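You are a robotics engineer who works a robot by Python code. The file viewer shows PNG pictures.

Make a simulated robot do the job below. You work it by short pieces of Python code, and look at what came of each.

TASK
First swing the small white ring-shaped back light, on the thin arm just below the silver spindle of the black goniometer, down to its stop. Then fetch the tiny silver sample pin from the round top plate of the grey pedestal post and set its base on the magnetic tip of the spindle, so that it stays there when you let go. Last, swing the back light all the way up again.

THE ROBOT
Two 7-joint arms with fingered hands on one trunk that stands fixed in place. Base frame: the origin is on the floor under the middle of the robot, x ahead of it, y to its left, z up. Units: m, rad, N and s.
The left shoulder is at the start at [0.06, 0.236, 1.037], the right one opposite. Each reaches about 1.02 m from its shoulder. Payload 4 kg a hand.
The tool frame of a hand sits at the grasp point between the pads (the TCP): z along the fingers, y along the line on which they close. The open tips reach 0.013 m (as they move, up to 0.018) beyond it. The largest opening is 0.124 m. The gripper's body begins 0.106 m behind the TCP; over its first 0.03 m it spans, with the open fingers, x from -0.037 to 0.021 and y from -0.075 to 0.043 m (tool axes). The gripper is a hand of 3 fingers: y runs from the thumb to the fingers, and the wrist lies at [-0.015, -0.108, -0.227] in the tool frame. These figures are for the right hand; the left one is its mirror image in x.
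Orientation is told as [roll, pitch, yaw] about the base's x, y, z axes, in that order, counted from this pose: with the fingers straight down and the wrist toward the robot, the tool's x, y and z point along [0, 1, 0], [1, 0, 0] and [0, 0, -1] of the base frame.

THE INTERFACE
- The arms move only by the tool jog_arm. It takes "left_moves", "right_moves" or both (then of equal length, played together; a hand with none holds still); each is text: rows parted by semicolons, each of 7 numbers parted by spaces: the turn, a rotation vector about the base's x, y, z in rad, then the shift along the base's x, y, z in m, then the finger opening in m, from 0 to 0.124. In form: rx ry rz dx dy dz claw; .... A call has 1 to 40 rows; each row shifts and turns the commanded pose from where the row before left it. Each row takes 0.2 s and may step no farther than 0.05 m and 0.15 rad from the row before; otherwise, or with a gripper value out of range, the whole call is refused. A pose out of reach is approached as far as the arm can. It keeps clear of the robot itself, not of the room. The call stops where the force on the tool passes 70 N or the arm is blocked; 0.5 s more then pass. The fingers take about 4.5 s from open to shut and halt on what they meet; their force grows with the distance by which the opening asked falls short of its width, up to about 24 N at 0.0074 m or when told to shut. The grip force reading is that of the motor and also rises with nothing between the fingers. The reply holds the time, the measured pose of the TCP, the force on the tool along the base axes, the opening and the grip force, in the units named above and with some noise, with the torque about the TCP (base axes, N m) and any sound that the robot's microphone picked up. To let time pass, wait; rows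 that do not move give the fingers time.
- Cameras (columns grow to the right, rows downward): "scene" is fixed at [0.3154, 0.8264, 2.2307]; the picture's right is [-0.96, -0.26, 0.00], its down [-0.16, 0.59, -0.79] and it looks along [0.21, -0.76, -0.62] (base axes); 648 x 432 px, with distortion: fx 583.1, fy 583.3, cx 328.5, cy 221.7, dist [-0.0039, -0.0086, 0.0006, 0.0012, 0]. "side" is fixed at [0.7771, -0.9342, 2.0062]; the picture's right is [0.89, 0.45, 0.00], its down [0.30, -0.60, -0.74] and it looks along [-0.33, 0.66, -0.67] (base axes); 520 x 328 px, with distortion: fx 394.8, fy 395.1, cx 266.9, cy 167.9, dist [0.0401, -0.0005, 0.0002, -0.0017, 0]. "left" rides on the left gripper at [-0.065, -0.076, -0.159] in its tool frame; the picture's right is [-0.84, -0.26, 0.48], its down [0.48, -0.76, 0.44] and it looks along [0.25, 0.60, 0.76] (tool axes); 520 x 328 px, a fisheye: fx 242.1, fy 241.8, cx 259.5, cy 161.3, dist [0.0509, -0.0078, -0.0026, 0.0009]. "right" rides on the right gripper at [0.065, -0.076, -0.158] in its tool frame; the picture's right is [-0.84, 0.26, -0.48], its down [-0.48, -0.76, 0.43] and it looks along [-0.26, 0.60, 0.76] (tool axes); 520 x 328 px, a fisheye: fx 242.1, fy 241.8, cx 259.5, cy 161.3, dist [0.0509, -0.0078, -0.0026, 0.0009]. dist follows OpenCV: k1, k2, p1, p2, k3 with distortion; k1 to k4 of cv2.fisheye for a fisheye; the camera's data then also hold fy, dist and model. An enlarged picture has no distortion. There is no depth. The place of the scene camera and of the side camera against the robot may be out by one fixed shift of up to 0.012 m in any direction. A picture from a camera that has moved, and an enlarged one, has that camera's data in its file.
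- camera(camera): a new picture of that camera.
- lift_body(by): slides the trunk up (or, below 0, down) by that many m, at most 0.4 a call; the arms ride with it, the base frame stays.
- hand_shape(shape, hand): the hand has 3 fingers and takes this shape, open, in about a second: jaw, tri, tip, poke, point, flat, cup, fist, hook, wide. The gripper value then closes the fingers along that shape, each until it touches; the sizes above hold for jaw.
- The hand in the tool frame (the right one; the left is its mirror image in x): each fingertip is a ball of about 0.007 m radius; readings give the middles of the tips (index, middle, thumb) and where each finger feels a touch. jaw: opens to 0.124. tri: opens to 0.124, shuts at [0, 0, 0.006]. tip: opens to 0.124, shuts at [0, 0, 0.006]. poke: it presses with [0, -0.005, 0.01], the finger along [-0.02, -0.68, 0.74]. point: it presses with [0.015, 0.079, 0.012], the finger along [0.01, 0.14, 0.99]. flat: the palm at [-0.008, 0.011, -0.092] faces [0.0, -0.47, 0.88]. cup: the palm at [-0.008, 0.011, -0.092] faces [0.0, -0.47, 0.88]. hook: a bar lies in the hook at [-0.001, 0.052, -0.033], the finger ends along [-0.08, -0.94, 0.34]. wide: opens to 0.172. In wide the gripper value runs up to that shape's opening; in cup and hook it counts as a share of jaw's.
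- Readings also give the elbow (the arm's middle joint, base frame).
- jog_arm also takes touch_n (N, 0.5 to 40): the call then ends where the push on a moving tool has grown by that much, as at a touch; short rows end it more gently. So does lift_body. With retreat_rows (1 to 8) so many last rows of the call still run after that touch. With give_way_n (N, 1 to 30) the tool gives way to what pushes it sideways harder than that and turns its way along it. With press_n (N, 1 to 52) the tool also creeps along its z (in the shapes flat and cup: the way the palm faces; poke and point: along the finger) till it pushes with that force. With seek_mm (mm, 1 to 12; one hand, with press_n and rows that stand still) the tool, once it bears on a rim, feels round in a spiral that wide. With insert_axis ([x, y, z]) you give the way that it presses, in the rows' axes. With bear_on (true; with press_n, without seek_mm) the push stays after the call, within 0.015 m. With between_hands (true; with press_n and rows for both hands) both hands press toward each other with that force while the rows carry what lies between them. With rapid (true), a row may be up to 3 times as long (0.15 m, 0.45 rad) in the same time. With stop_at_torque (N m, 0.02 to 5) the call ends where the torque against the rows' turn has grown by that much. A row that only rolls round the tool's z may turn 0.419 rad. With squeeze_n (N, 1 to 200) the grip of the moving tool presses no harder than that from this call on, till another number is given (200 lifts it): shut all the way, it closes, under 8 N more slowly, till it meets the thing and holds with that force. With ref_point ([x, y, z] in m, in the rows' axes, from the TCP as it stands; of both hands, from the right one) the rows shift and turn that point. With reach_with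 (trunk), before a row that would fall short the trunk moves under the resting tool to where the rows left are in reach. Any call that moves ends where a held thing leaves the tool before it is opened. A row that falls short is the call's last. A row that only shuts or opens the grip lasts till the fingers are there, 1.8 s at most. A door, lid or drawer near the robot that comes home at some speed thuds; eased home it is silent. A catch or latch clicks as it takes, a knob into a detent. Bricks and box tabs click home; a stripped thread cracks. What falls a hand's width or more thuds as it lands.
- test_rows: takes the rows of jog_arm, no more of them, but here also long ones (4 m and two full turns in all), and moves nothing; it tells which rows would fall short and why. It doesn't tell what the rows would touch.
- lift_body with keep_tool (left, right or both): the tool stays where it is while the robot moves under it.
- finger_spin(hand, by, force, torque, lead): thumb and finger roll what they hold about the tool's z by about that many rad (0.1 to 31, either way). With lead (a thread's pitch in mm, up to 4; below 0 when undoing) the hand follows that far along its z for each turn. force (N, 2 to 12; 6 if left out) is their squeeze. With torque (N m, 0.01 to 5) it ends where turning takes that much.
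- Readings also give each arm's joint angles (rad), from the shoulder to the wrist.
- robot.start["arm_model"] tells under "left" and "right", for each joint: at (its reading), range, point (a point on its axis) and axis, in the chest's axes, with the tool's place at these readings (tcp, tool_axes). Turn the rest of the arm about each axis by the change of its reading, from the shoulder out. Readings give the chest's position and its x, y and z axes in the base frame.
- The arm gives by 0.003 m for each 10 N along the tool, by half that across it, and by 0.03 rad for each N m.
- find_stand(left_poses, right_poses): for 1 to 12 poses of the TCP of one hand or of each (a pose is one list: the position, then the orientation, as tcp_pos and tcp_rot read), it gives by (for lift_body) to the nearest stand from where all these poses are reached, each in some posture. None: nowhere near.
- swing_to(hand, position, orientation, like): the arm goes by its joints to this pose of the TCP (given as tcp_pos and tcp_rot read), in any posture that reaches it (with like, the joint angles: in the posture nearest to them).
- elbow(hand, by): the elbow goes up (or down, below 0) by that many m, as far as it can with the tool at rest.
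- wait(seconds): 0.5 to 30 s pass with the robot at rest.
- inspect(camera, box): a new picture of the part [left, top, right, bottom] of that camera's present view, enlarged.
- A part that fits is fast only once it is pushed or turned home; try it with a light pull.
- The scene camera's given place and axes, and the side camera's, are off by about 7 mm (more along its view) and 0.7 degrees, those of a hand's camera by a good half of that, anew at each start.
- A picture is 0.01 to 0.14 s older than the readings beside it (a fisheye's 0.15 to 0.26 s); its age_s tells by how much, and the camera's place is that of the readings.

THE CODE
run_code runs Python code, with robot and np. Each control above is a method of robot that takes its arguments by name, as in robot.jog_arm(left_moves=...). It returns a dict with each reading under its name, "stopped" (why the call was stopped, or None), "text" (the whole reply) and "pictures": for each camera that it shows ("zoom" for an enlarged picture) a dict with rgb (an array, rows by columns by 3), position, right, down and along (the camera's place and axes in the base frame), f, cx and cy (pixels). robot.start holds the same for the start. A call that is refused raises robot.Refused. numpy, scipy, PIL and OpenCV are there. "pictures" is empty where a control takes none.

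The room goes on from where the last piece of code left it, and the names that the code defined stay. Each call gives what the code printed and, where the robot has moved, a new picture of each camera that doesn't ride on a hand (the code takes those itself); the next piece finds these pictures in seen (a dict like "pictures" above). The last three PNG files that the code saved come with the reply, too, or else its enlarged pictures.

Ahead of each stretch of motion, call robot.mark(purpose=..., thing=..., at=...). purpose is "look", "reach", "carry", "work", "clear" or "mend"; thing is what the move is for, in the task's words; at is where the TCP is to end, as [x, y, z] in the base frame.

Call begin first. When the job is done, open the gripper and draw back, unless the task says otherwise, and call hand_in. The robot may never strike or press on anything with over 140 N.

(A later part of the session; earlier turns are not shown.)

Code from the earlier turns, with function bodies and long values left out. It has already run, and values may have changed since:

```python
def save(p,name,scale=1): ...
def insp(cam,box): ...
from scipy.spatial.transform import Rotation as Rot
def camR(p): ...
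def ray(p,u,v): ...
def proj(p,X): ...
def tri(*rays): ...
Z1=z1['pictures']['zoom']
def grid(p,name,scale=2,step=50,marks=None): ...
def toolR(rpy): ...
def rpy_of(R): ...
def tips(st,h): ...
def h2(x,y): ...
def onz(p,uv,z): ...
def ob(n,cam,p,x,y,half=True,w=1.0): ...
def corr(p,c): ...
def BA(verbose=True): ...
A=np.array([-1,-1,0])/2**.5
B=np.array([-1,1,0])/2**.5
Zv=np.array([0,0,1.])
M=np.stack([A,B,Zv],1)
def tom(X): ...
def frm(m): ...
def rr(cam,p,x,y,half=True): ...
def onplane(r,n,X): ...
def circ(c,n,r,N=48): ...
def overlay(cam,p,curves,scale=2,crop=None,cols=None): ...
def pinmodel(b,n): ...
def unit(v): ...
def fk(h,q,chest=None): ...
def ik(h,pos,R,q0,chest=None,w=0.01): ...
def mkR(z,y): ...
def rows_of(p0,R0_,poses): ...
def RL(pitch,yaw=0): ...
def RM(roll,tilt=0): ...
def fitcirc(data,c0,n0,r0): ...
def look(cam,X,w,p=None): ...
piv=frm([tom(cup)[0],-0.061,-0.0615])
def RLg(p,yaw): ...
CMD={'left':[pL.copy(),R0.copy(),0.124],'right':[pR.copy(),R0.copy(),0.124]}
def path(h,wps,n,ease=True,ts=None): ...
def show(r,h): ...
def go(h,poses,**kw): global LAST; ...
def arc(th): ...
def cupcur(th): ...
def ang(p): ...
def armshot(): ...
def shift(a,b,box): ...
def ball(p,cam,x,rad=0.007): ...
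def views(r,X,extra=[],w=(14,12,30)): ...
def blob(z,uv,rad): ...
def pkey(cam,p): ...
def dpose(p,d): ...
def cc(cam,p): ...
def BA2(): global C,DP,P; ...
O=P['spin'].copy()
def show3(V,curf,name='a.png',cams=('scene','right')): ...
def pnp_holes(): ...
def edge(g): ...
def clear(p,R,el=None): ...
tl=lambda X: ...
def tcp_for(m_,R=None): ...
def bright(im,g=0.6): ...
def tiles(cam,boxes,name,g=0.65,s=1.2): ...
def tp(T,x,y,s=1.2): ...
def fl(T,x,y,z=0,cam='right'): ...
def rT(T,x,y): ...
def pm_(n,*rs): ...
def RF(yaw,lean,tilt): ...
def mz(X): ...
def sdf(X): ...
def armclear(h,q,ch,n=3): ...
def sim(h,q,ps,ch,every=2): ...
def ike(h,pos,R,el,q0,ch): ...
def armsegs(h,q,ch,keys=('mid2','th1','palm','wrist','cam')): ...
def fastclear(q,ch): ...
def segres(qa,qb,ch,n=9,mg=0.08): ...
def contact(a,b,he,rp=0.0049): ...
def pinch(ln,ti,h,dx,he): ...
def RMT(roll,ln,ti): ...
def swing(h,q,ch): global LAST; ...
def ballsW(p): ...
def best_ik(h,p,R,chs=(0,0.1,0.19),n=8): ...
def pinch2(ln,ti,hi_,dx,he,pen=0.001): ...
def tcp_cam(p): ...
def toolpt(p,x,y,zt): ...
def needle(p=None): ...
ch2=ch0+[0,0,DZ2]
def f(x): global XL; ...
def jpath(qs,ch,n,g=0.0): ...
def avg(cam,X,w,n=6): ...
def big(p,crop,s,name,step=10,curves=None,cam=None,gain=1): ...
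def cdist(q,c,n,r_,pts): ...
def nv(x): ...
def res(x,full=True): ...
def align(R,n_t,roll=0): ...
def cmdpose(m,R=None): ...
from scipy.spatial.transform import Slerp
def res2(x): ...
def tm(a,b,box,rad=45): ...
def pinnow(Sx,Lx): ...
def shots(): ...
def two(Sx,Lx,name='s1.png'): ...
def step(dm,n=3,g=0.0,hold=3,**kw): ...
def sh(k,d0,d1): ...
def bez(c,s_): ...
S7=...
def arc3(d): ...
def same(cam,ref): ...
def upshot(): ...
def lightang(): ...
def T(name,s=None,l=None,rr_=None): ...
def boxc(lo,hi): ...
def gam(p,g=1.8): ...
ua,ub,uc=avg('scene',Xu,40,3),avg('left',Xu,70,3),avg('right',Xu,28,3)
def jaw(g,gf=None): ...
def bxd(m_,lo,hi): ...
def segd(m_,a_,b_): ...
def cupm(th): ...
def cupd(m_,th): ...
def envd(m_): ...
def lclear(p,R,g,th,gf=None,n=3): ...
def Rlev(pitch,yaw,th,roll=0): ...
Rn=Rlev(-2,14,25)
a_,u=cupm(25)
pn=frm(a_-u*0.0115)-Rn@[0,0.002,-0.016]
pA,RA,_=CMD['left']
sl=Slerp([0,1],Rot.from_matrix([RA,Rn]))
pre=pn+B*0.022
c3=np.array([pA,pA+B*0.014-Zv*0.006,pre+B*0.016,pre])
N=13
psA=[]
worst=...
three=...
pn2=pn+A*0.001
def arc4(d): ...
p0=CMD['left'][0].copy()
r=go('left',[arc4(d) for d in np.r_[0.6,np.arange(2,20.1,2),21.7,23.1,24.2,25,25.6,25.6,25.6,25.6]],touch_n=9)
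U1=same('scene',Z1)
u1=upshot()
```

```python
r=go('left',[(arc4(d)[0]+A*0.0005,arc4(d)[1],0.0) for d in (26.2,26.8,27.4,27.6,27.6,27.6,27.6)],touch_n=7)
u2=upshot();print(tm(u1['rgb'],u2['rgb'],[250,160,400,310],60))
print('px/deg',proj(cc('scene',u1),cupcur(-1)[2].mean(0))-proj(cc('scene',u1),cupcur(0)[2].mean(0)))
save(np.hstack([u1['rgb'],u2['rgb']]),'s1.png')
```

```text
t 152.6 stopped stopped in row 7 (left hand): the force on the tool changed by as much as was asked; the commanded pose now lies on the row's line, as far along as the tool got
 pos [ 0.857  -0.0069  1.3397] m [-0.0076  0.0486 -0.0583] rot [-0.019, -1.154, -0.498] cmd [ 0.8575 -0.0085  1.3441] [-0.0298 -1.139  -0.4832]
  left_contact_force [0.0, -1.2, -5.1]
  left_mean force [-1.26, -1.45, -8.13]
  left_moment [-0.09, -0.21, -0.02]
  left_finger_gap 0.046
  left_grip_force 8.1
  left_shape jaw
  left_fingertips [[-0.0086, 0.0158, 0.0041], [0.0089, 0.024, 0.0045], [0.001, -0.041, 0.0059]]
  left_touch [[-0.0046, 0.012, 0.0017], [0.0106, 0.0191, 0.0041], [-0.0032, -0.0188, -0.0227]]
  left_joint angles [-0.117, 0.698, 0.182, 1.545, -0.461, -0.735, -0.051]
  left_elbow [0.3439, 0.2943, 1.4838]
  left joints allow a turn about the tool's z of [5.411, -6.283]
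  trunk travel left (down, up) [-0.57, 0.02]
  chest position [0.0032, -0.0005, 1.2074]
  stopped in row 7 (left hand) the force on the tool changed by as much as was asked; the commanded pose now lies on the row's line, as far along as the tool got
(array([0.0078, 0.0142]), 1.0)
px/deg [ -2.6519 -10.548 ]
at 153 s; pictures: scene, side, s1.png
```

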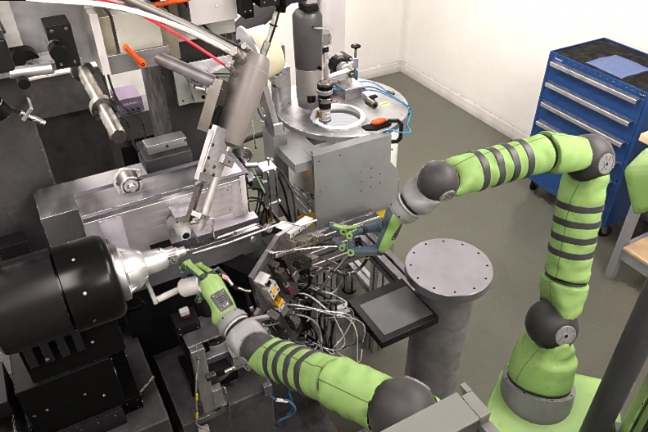

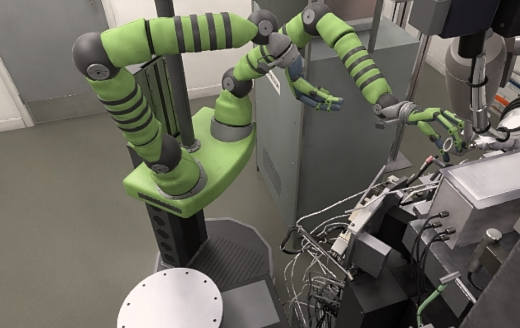

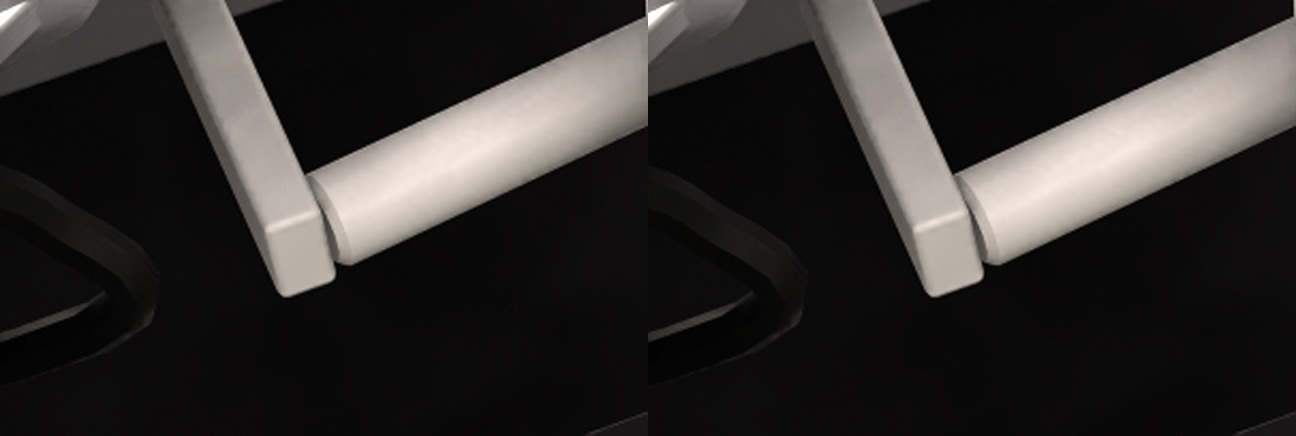

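```python
pT,RT,_=CMD['left'];yv,zv=RT[:,1],RT[:,2]
print(np.round(RT.T@M,2))
p1=pT-yv*0.0035
Rend=Rot.from_rotvec([0,0,0.25]).as_matrix()@RT
c2=np.array([p1,p1-zv*0.05,p1-zv*0.09+A*0.03,[0.68,0.05,1.36]])
psO=[(pT,RT,0.066)]*3+[(pT-yv*0.0012,RT,0.066),(pT-yv*0.0026,RT,0.066)]
N=14;sl=Slerp([0,1],Rot.from_matrix([RT,Rend]));psC=[]
for i in range(1,N+1):
    s_=0.5-0.5*np.cos(np.pi*i/N);u=np.clip((s_-0.3)/0.7,0,1);psC.append((bez(c2,s_),sl(u).as_matrix(),0.066))
for p,R,g in (psO+psC)[2:14]: print(np.round(tom(p),4),lclear(p,R,0.066,0,n=2))
q=np.array(r['left_joint angles'])
for p,R,g in psC:
    q,e=ik('left',p,R,q,ch2);print(np.round(q,2),np.round(fk('left',q,ch2)[2][3],3),[c for c in armclear('left',q,ch2,200) if c[2]=='cabinet'][:1])
print(robot.test_rows(left_moves=rows_of(pT,RT,psO+psC))['text'])
```

```text
[[-0.96  0.27 -0.01]
 [-0.11 -0.39  0.91]
 [-0.24 -0.88 -0.4 ]]
[-0.0076  0.0486 -0.0583] ([(0.0035, 'i1', 'spin'), (0.0068, 'm1', 'spin')], [(0.0007, 'thj'), (0.0007, 'thm')])
[-0.0075  0.0491 -0.0594] ([(0.0046, 'i1', 'spin'), (0.0078, 'm1', 'spin')], [(0.0019, 'thj'), (0.0019, 'thm')])
[-0.0073  0.0496 -0.0607] ([(0.0059, 'i1', 'spin'), (0.0091, 'm1', 'spin')], [(0.0033, 'thj'), (0.0033, 'thm')])
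[-0.0067  0.0516 -0.0607] ([(0.0074, 'i1', 'spin'), (0.0107, 'm1', 'spin')], [(0.0041, 'thj'), (0.0043, 'thm')])
[-0.0052  0.0565 -0.0585] ([(0.0101, 'i1', 'spin'), (0.0134, 'm1', 'spin')], [(0.0043, 'thj'), (0.0048, 'thm')])
[-0.0023  0.0642 -0.055 ] ([(0.0155, 'i1', 'spin'), (0.0186, 'm1', 'spin')], [(0.0061, 'thj'), (0.0065, 'thm')])
[ 0.0023  0.0743 -0.0506] ([(0.0242, 'i1', 'spin'), (0.0267, 'm1', 'spin')], [(0.0073, 'i1'), (0.0084, 'm1')])
[ 0.0089  0.0866 -0.0458] ([(0.0365, 'i1', 'spin'), (0.0378, 'm1', 'spin')], [(0.0108, 'm1'), (0.013, 'i1')])
[ 0.0173  0.1008 -0.0412] ([(0.0517, 'i1', 'spin'), (0.052, 'i1', 'btip')], [(0.02, 'm1'), (0.0251, 'i1')])
[ 0.0273  0.1168 -0.0373] ([(0.0612, 'i1', 'btip'), (0.0696, 'i1', 'spin')], [(0.0349, 'm1'), (0.0404, 'i1')])
[ 0.038   0.1343 -0.0346] ([(0.0737, 'i1', 'btip'), (0.0812, 'i1', 'hex')], [(0.0525, 'm1'), (0.0574, 'i1')])
[ 0.0486  0.1527 -0.0334] ([(0.0886, 'i1', 'btip'), (0.0946, 'i1', 'hex')], [(0.0712, 'm1'), (0.0753, 'i1')])
[-0.11  0.7   0.18  1.55 -0.47 -0.74 -0.05] [0.344 0.294 1.483] [(0.078, 'upper', 'cabinet')]
[-0.11  0.69  0.18  1.57 -0.46 -0.75 -0.05] [0.34  0.297 1.486] [(0.076, 'upper', 'cabinet')]
[-0.11  0.66  0.18  1.6  -0.46 -0.75 -0.05] [0.334 0.3   1.492] [(0.071, 'upper', 'cabinet')]
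[-0.1   0.63  0.18  1.64 -0.45 -0.76 -0.05] [0.325 0.304 1.499] [(0.066, 'upper', 'cabinet')]
[-0.1   0.6   0.18  1.69 -0.44 -0.77 -0.06] [0.314 0.309 1.507] [(0.059, 'upper', 'cabinet')]
[-0.12  0.55  0.17  1.75 -0.37 -0.8  -0.11] [0.3   0.31  1.519] [(0.054, 'upper', 'cabinet')]
[-0.15  0.5   0.16  1.83 -0.28 -0.83 -0.18] [0.284 0.31  1.53 ] [(0.051, 'upper', 'cabinet')]
[-0.18  0.46  0.15  1.9  -0.19 -0.87 -0.24] [0.267 0.311 1.541] [(0.049, 'upper', 'cabinet')]
[-0.2   0.41  0.14  1.98 -0.12 -0.91 -0.3 ] [0.251 0.313 1.55 ] [(0.049, 'upper', 'cabinet')]
[-0.22  0.37  0.14  2.05 -0.05 -0.95 -0.34] [0.236 0.315 1.557] [(0.05, 'upper', 'cabinet')]
[-0.23  0.34  0.14  2.11 -0.   -0.98 -0.37] [0.224 0.318 1.563] [(0.052, 'upper', 'cabinet')]
[-0.24  0.31  0.14  2.15  0.03 -1.01 -0.39] [0.214 0.32  1.566] [(0.055, 'upper', 'cabinet')]
[-0.25  0.29  0.14  2.18  0.05 -1.03 -0.41] [0.208 0.322 1.569] [(0.056, 'upper', 'cabinet')]
[-0.25  0.29  0.14  2.2   0.06 -1.04 -0.41] [0.205 0.322 1.569] [(0.057, 'upper', 'cabinet')]
every row is in reach
left fingertips at the last pose, as now bent (base frame): [[0.689, 0.039, 1.374], [0.696, 0.055, 1.381], [0.669, 0.053, 1.321]]
at 153 s; pictures: scene, side
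```

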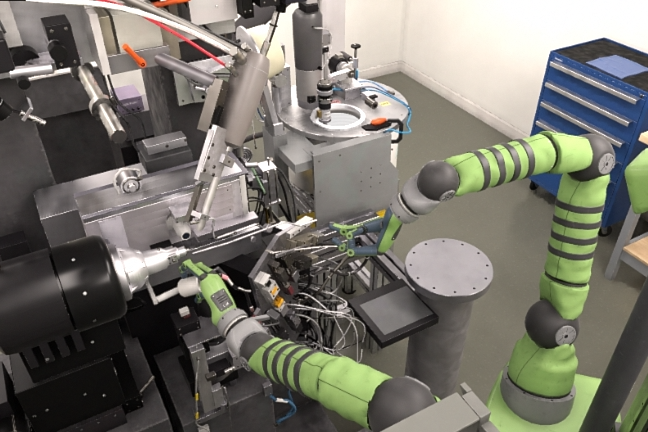

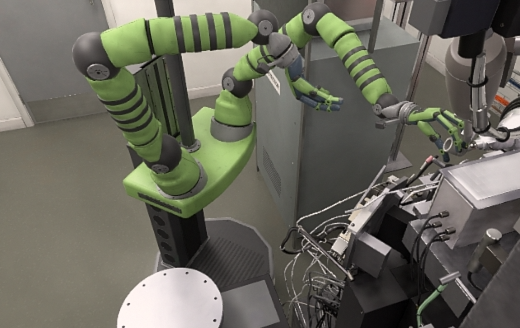

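```python
robot.mark(purpose='clear',thing='back light',at=[0.68,0.05,1.36])
r=go('left',[(pT,RT,0.066)])
if r['left_fingertips'][0][1]>0.036 and r['left_fingertips'][1][1]>0.036:
    r=go('left',psO[3:]+psC)
u3=upshot();print('light vs stop',tm(u2['rgb'],u3['rgb'],[250,160,400,310],60))
S8=avg('scene',O+A*0.005,11,2);print('pin vs seated',tm(S7['rgb'],S8['rgb'],[305,170,440,260],20))
U2=same('scene',Z1);save(np.hstack([Z1['rgb'],U2['rgb']]),'s1.png');save(S8,'d1.png',2)
print(tm(Z1['rgb'],U2['rgb'],[285,250,415,362],30),tm(Z1['rgb'],U2['rgb'],[60,180,160,290],10))
save(robot.camera(camera='left')['pictures']['left'],'l1.png',2)
```

```text
t 155.6 stopped None
 pos [ 0.8577 -0.0069  1.3395] m [-0.0081  0.0481 -0.0585] rot [-0.015, -1.159, -0.499] cmd [ 0.857  -0.0069  1.3397] [-0.019 -1.154 -0.498]
  left_contact_force [-1.1, 1.4, -1.8]
  left_mean force [-0.17, -0.4, -0.65]
  left_moment [0.01, -0.05, 0.0]
  left_finger_gap 0.0668
  left_grip_force 0.1
  left_shape jaw
  left_fingertips [[-0.0079, 0.0394, 0.0052], [0.0084, 0.0407, 0.0046], [-0.0007, -0.0418, 0.0058]]
  left_touch [None, None, [-0.0038, -0.0173, -0.0218]]
  left_joint angles [-0.113, 0.702, 0.183, 1.543, -0.464, -0.742, -0.051]
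  left_elbow [0.3424, 0.2924, 1.4866]
  left joints allow a turn about the tool's z of [5.411, -6.283]
  trunk travel left (down, up) [-0.571, 0.019]
  chest position [0.0029, -0.0003, 1.2073]
t 159.5 stopped None
 pos [0.6787 0.0499 1.3605] m [ 0.0783  0.2149 -0.0375] rot [-0.023, -1.147, -0.246] cmd [0.68 0.05 1.36] [-0.019 -1.154 -0.248]
  left_contact_force [0.4, -0.1, 0.5]
  left_moment [0.01, 0.03, 0.01]
  left_finger_gap 0.0659
  left_grip_force 0.0
  left_shape jaw
  left_fingertips [[-0.0079, 0.0394, 0.0052], [0.0084, 0.0407, 0.0046], [-0.0002, -0.0408, 0.006]]
  left_joint angles [-0.258, 0.281, 0.133, 2.196, 0.066, -1.026, -0.408]
  left_elbow [0.1996, 0.3218, 1.5707]
  left joints allow a turn about the tool's z of [5.76, -5.76]
  trunk travel left (down, up) [-0.571, 0.019]
  chest position [0.0014, 0.0002, 1.2069]
light vs stop (array([ 0.2285, -0.2506]), 1.0)
pin vs seated (array([0.0281, 0.0058]), 1.0)
(array([-0.0038, -2.2914]), 1.0) (array([-0.1785, -2.3758]), 0.99)
at 159 s; pictures: scene, side, s1.png, d1.png, l1.png
```

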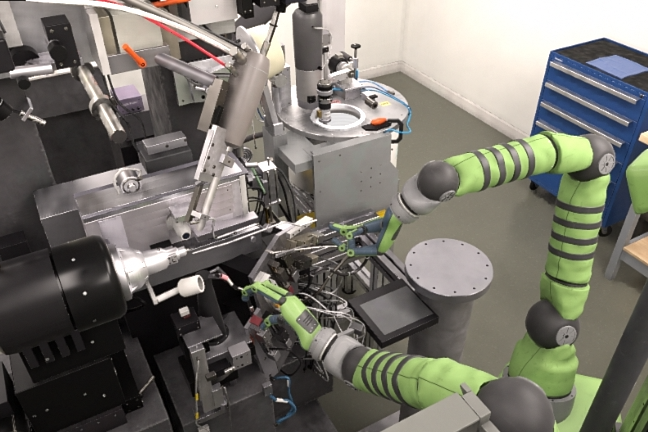

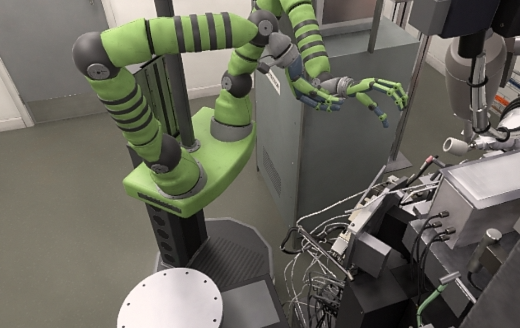

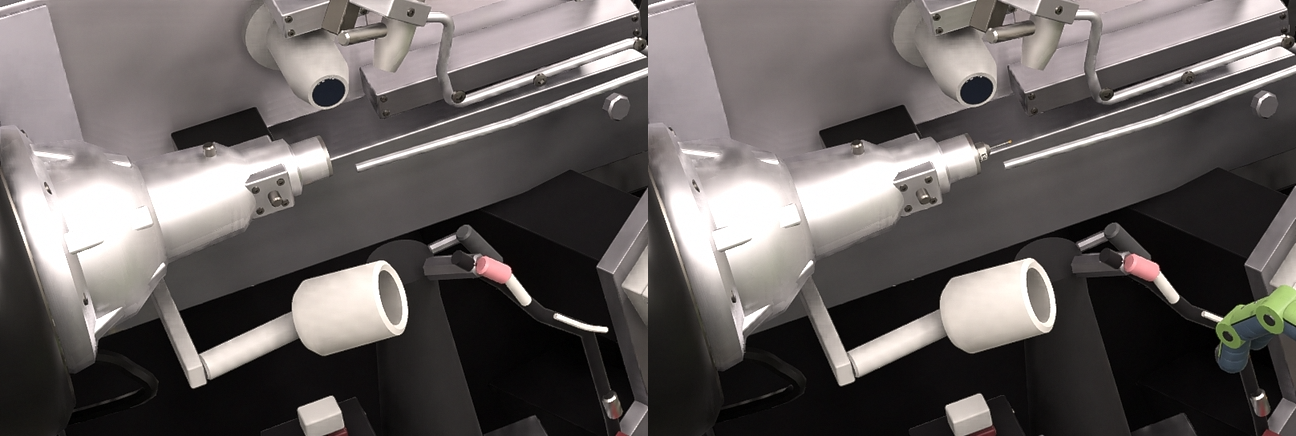

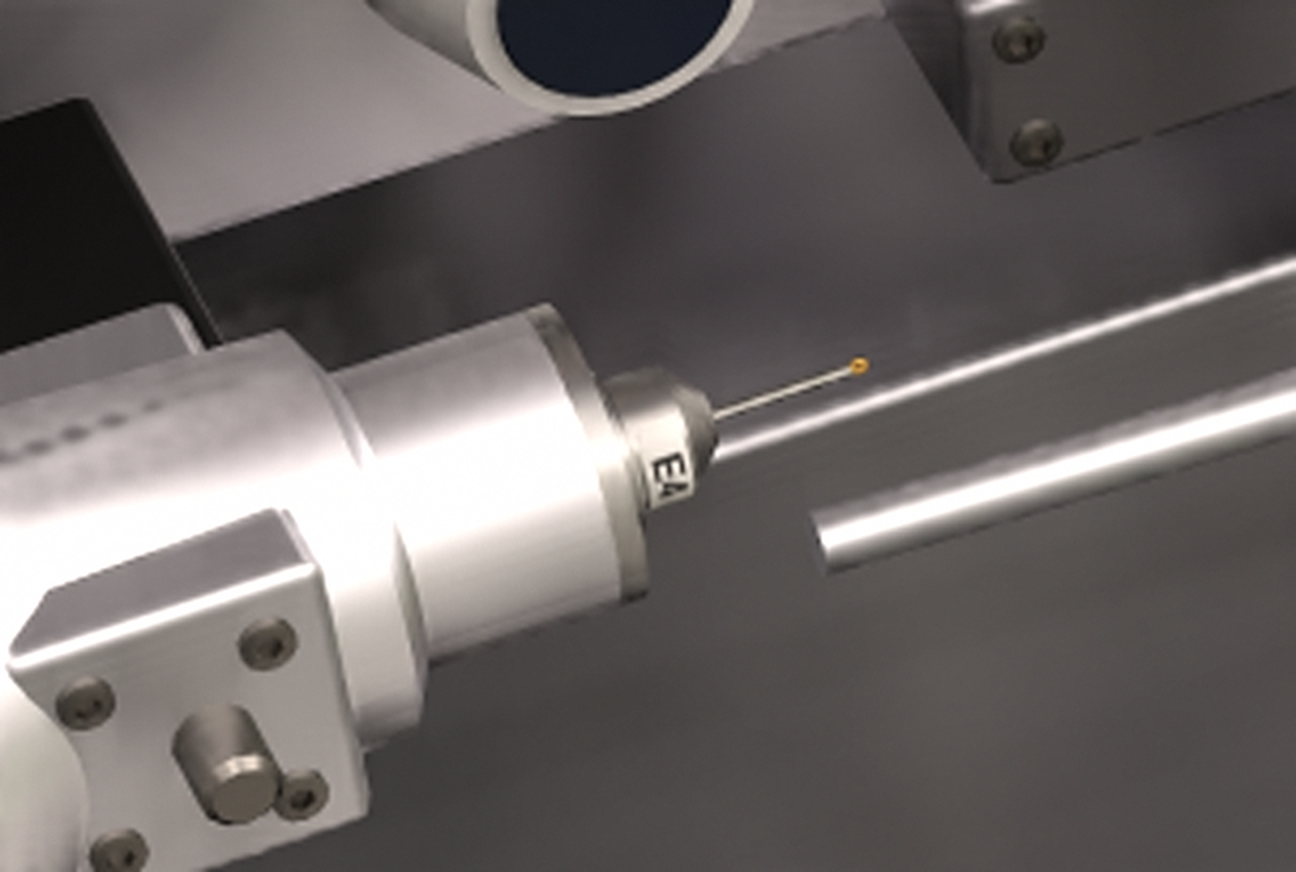

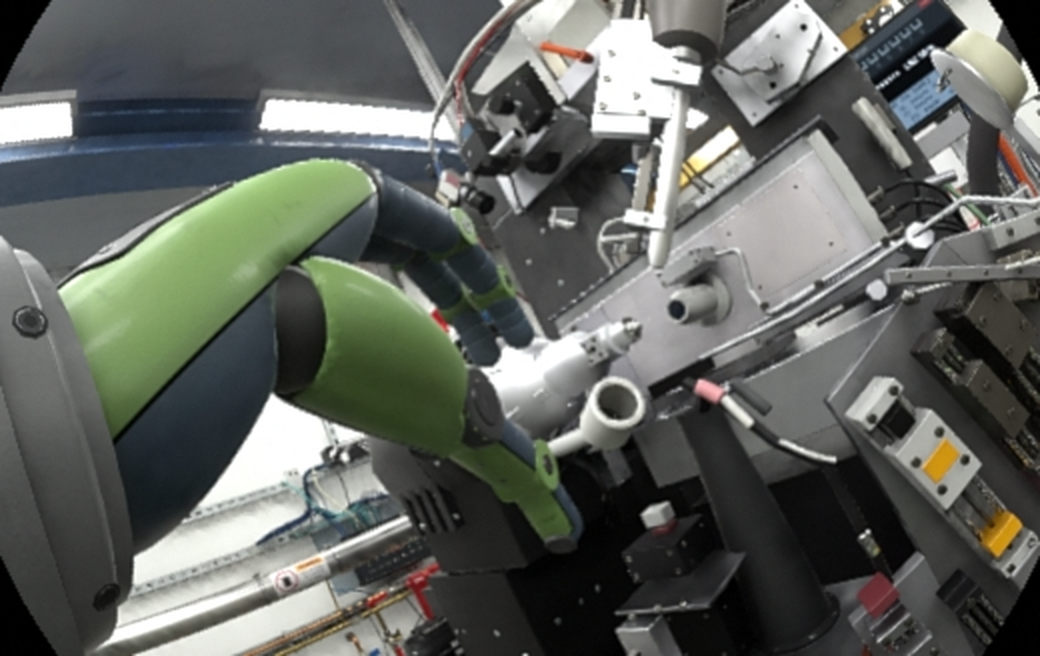

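```python
r=robot.wait(seconds=3)
print({k:v for k,v in r.items() if 'force' in k or 'touch' in k or 'sound' in k or 'gap' in k})
print('light',tm(u2['rgb'],upshot()['rgb'],[250,160,400,310],60))
S9=avg('scene',O+A*0.005,11,2);print('pin',tm(S7['rgb'],S9['rgb'],[305,170,440,260],20))
save(np.vstack([robot.start['pictures']['scene']['rgb'],robot.camera(camera='scene')['pictures']['scene']['rgb']]),'s1.png',1.5)
save(look('left',frm([0,0.02,-0.02]),40),'l1.png',1.5)
```

```text
{'left_contact_force': [-0.1, 0.1, -0.1], 'left_mean force': [0.15, -0.01, -0.07], 'left_finger_gap': 0.0659, 'left_grip_force': 0.1, 'right_contact_force': [-0.1, -0.4, -0.3], 'right_mean force': [0.04, -0.05, -0.18], 'right_finger_gap': 0.0158, 'right_grip_force': 0.0}
light (array([ 0.2303, -0.2518]), 1.0)
pin (array([0.0309, 0.007 ]), 1.0)
at 162 s; pictures: scene, side, s1.png, l1.png
```

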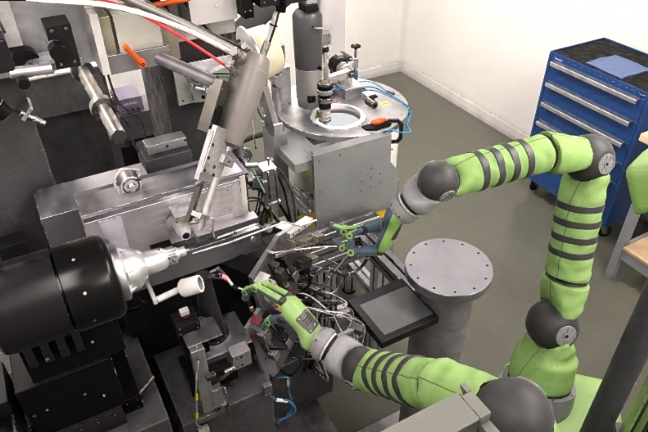

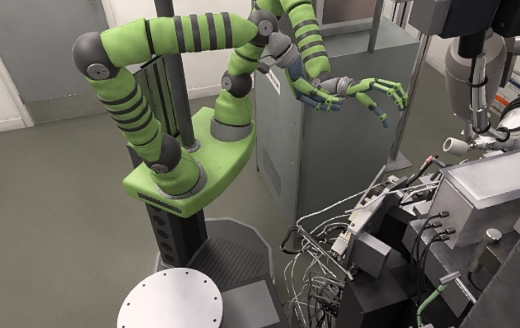

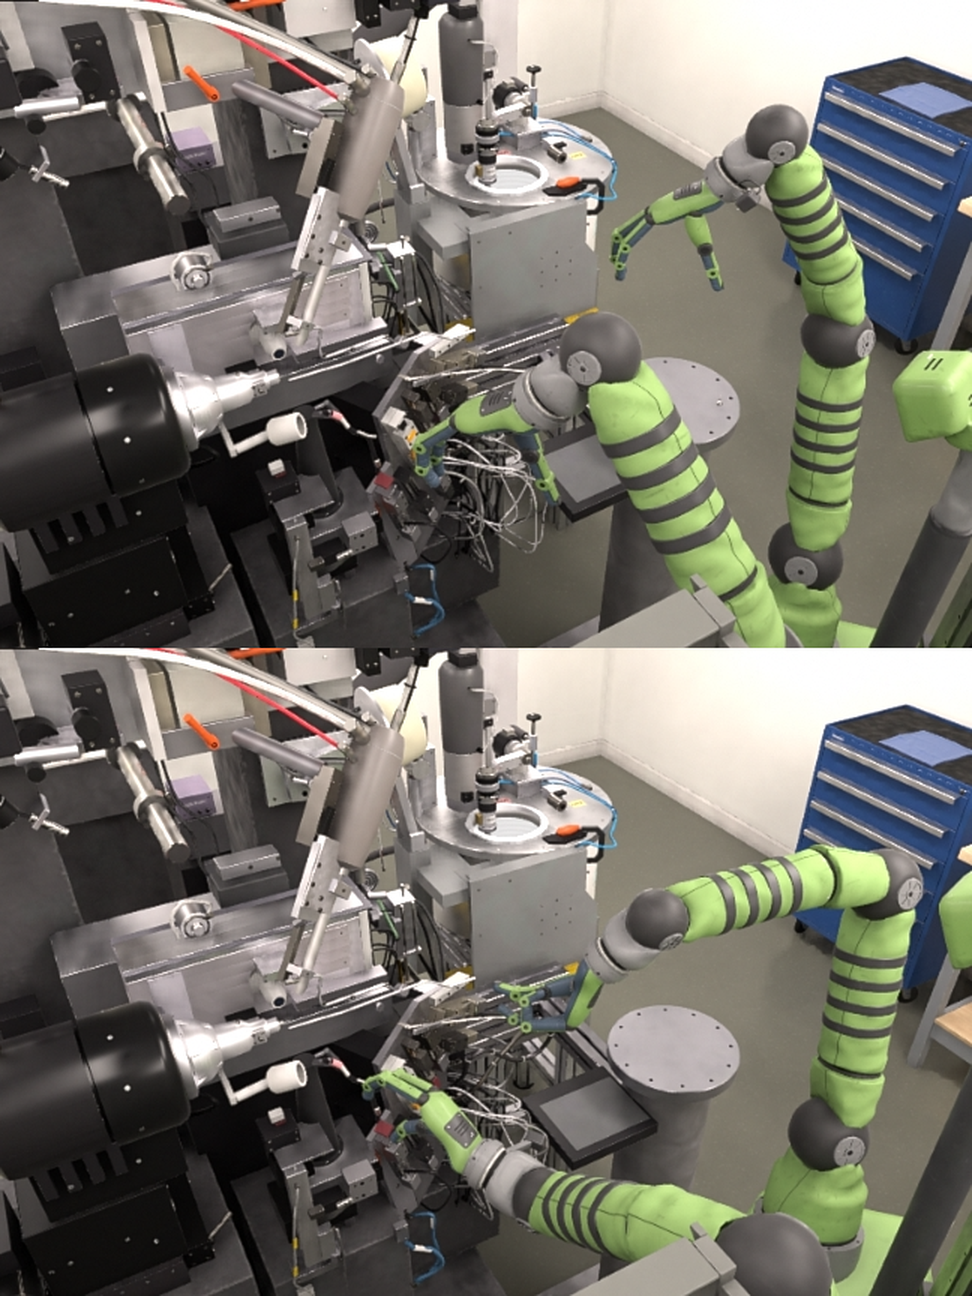

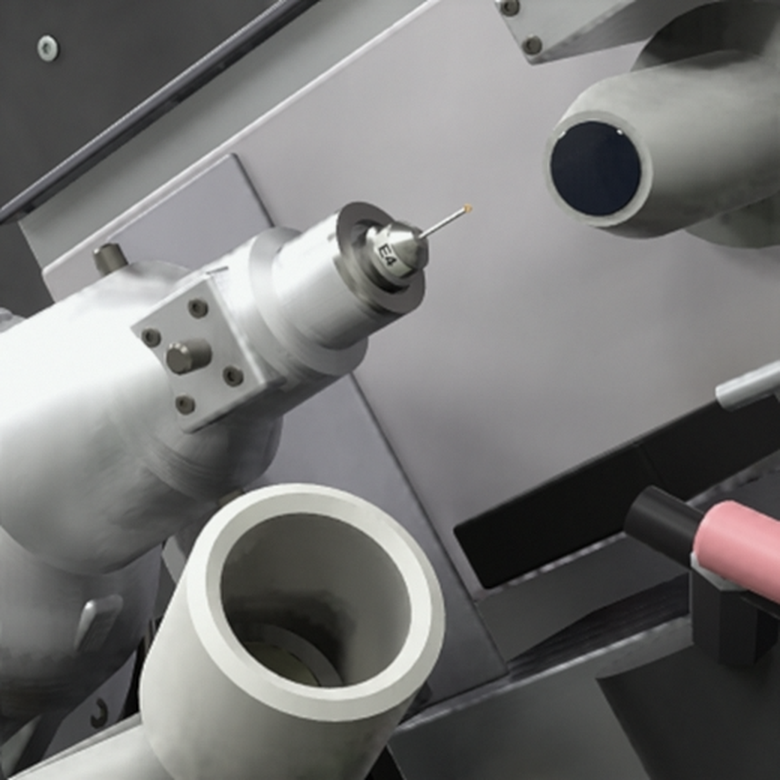

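Request:
hand_in()

```text
Handed in.
```

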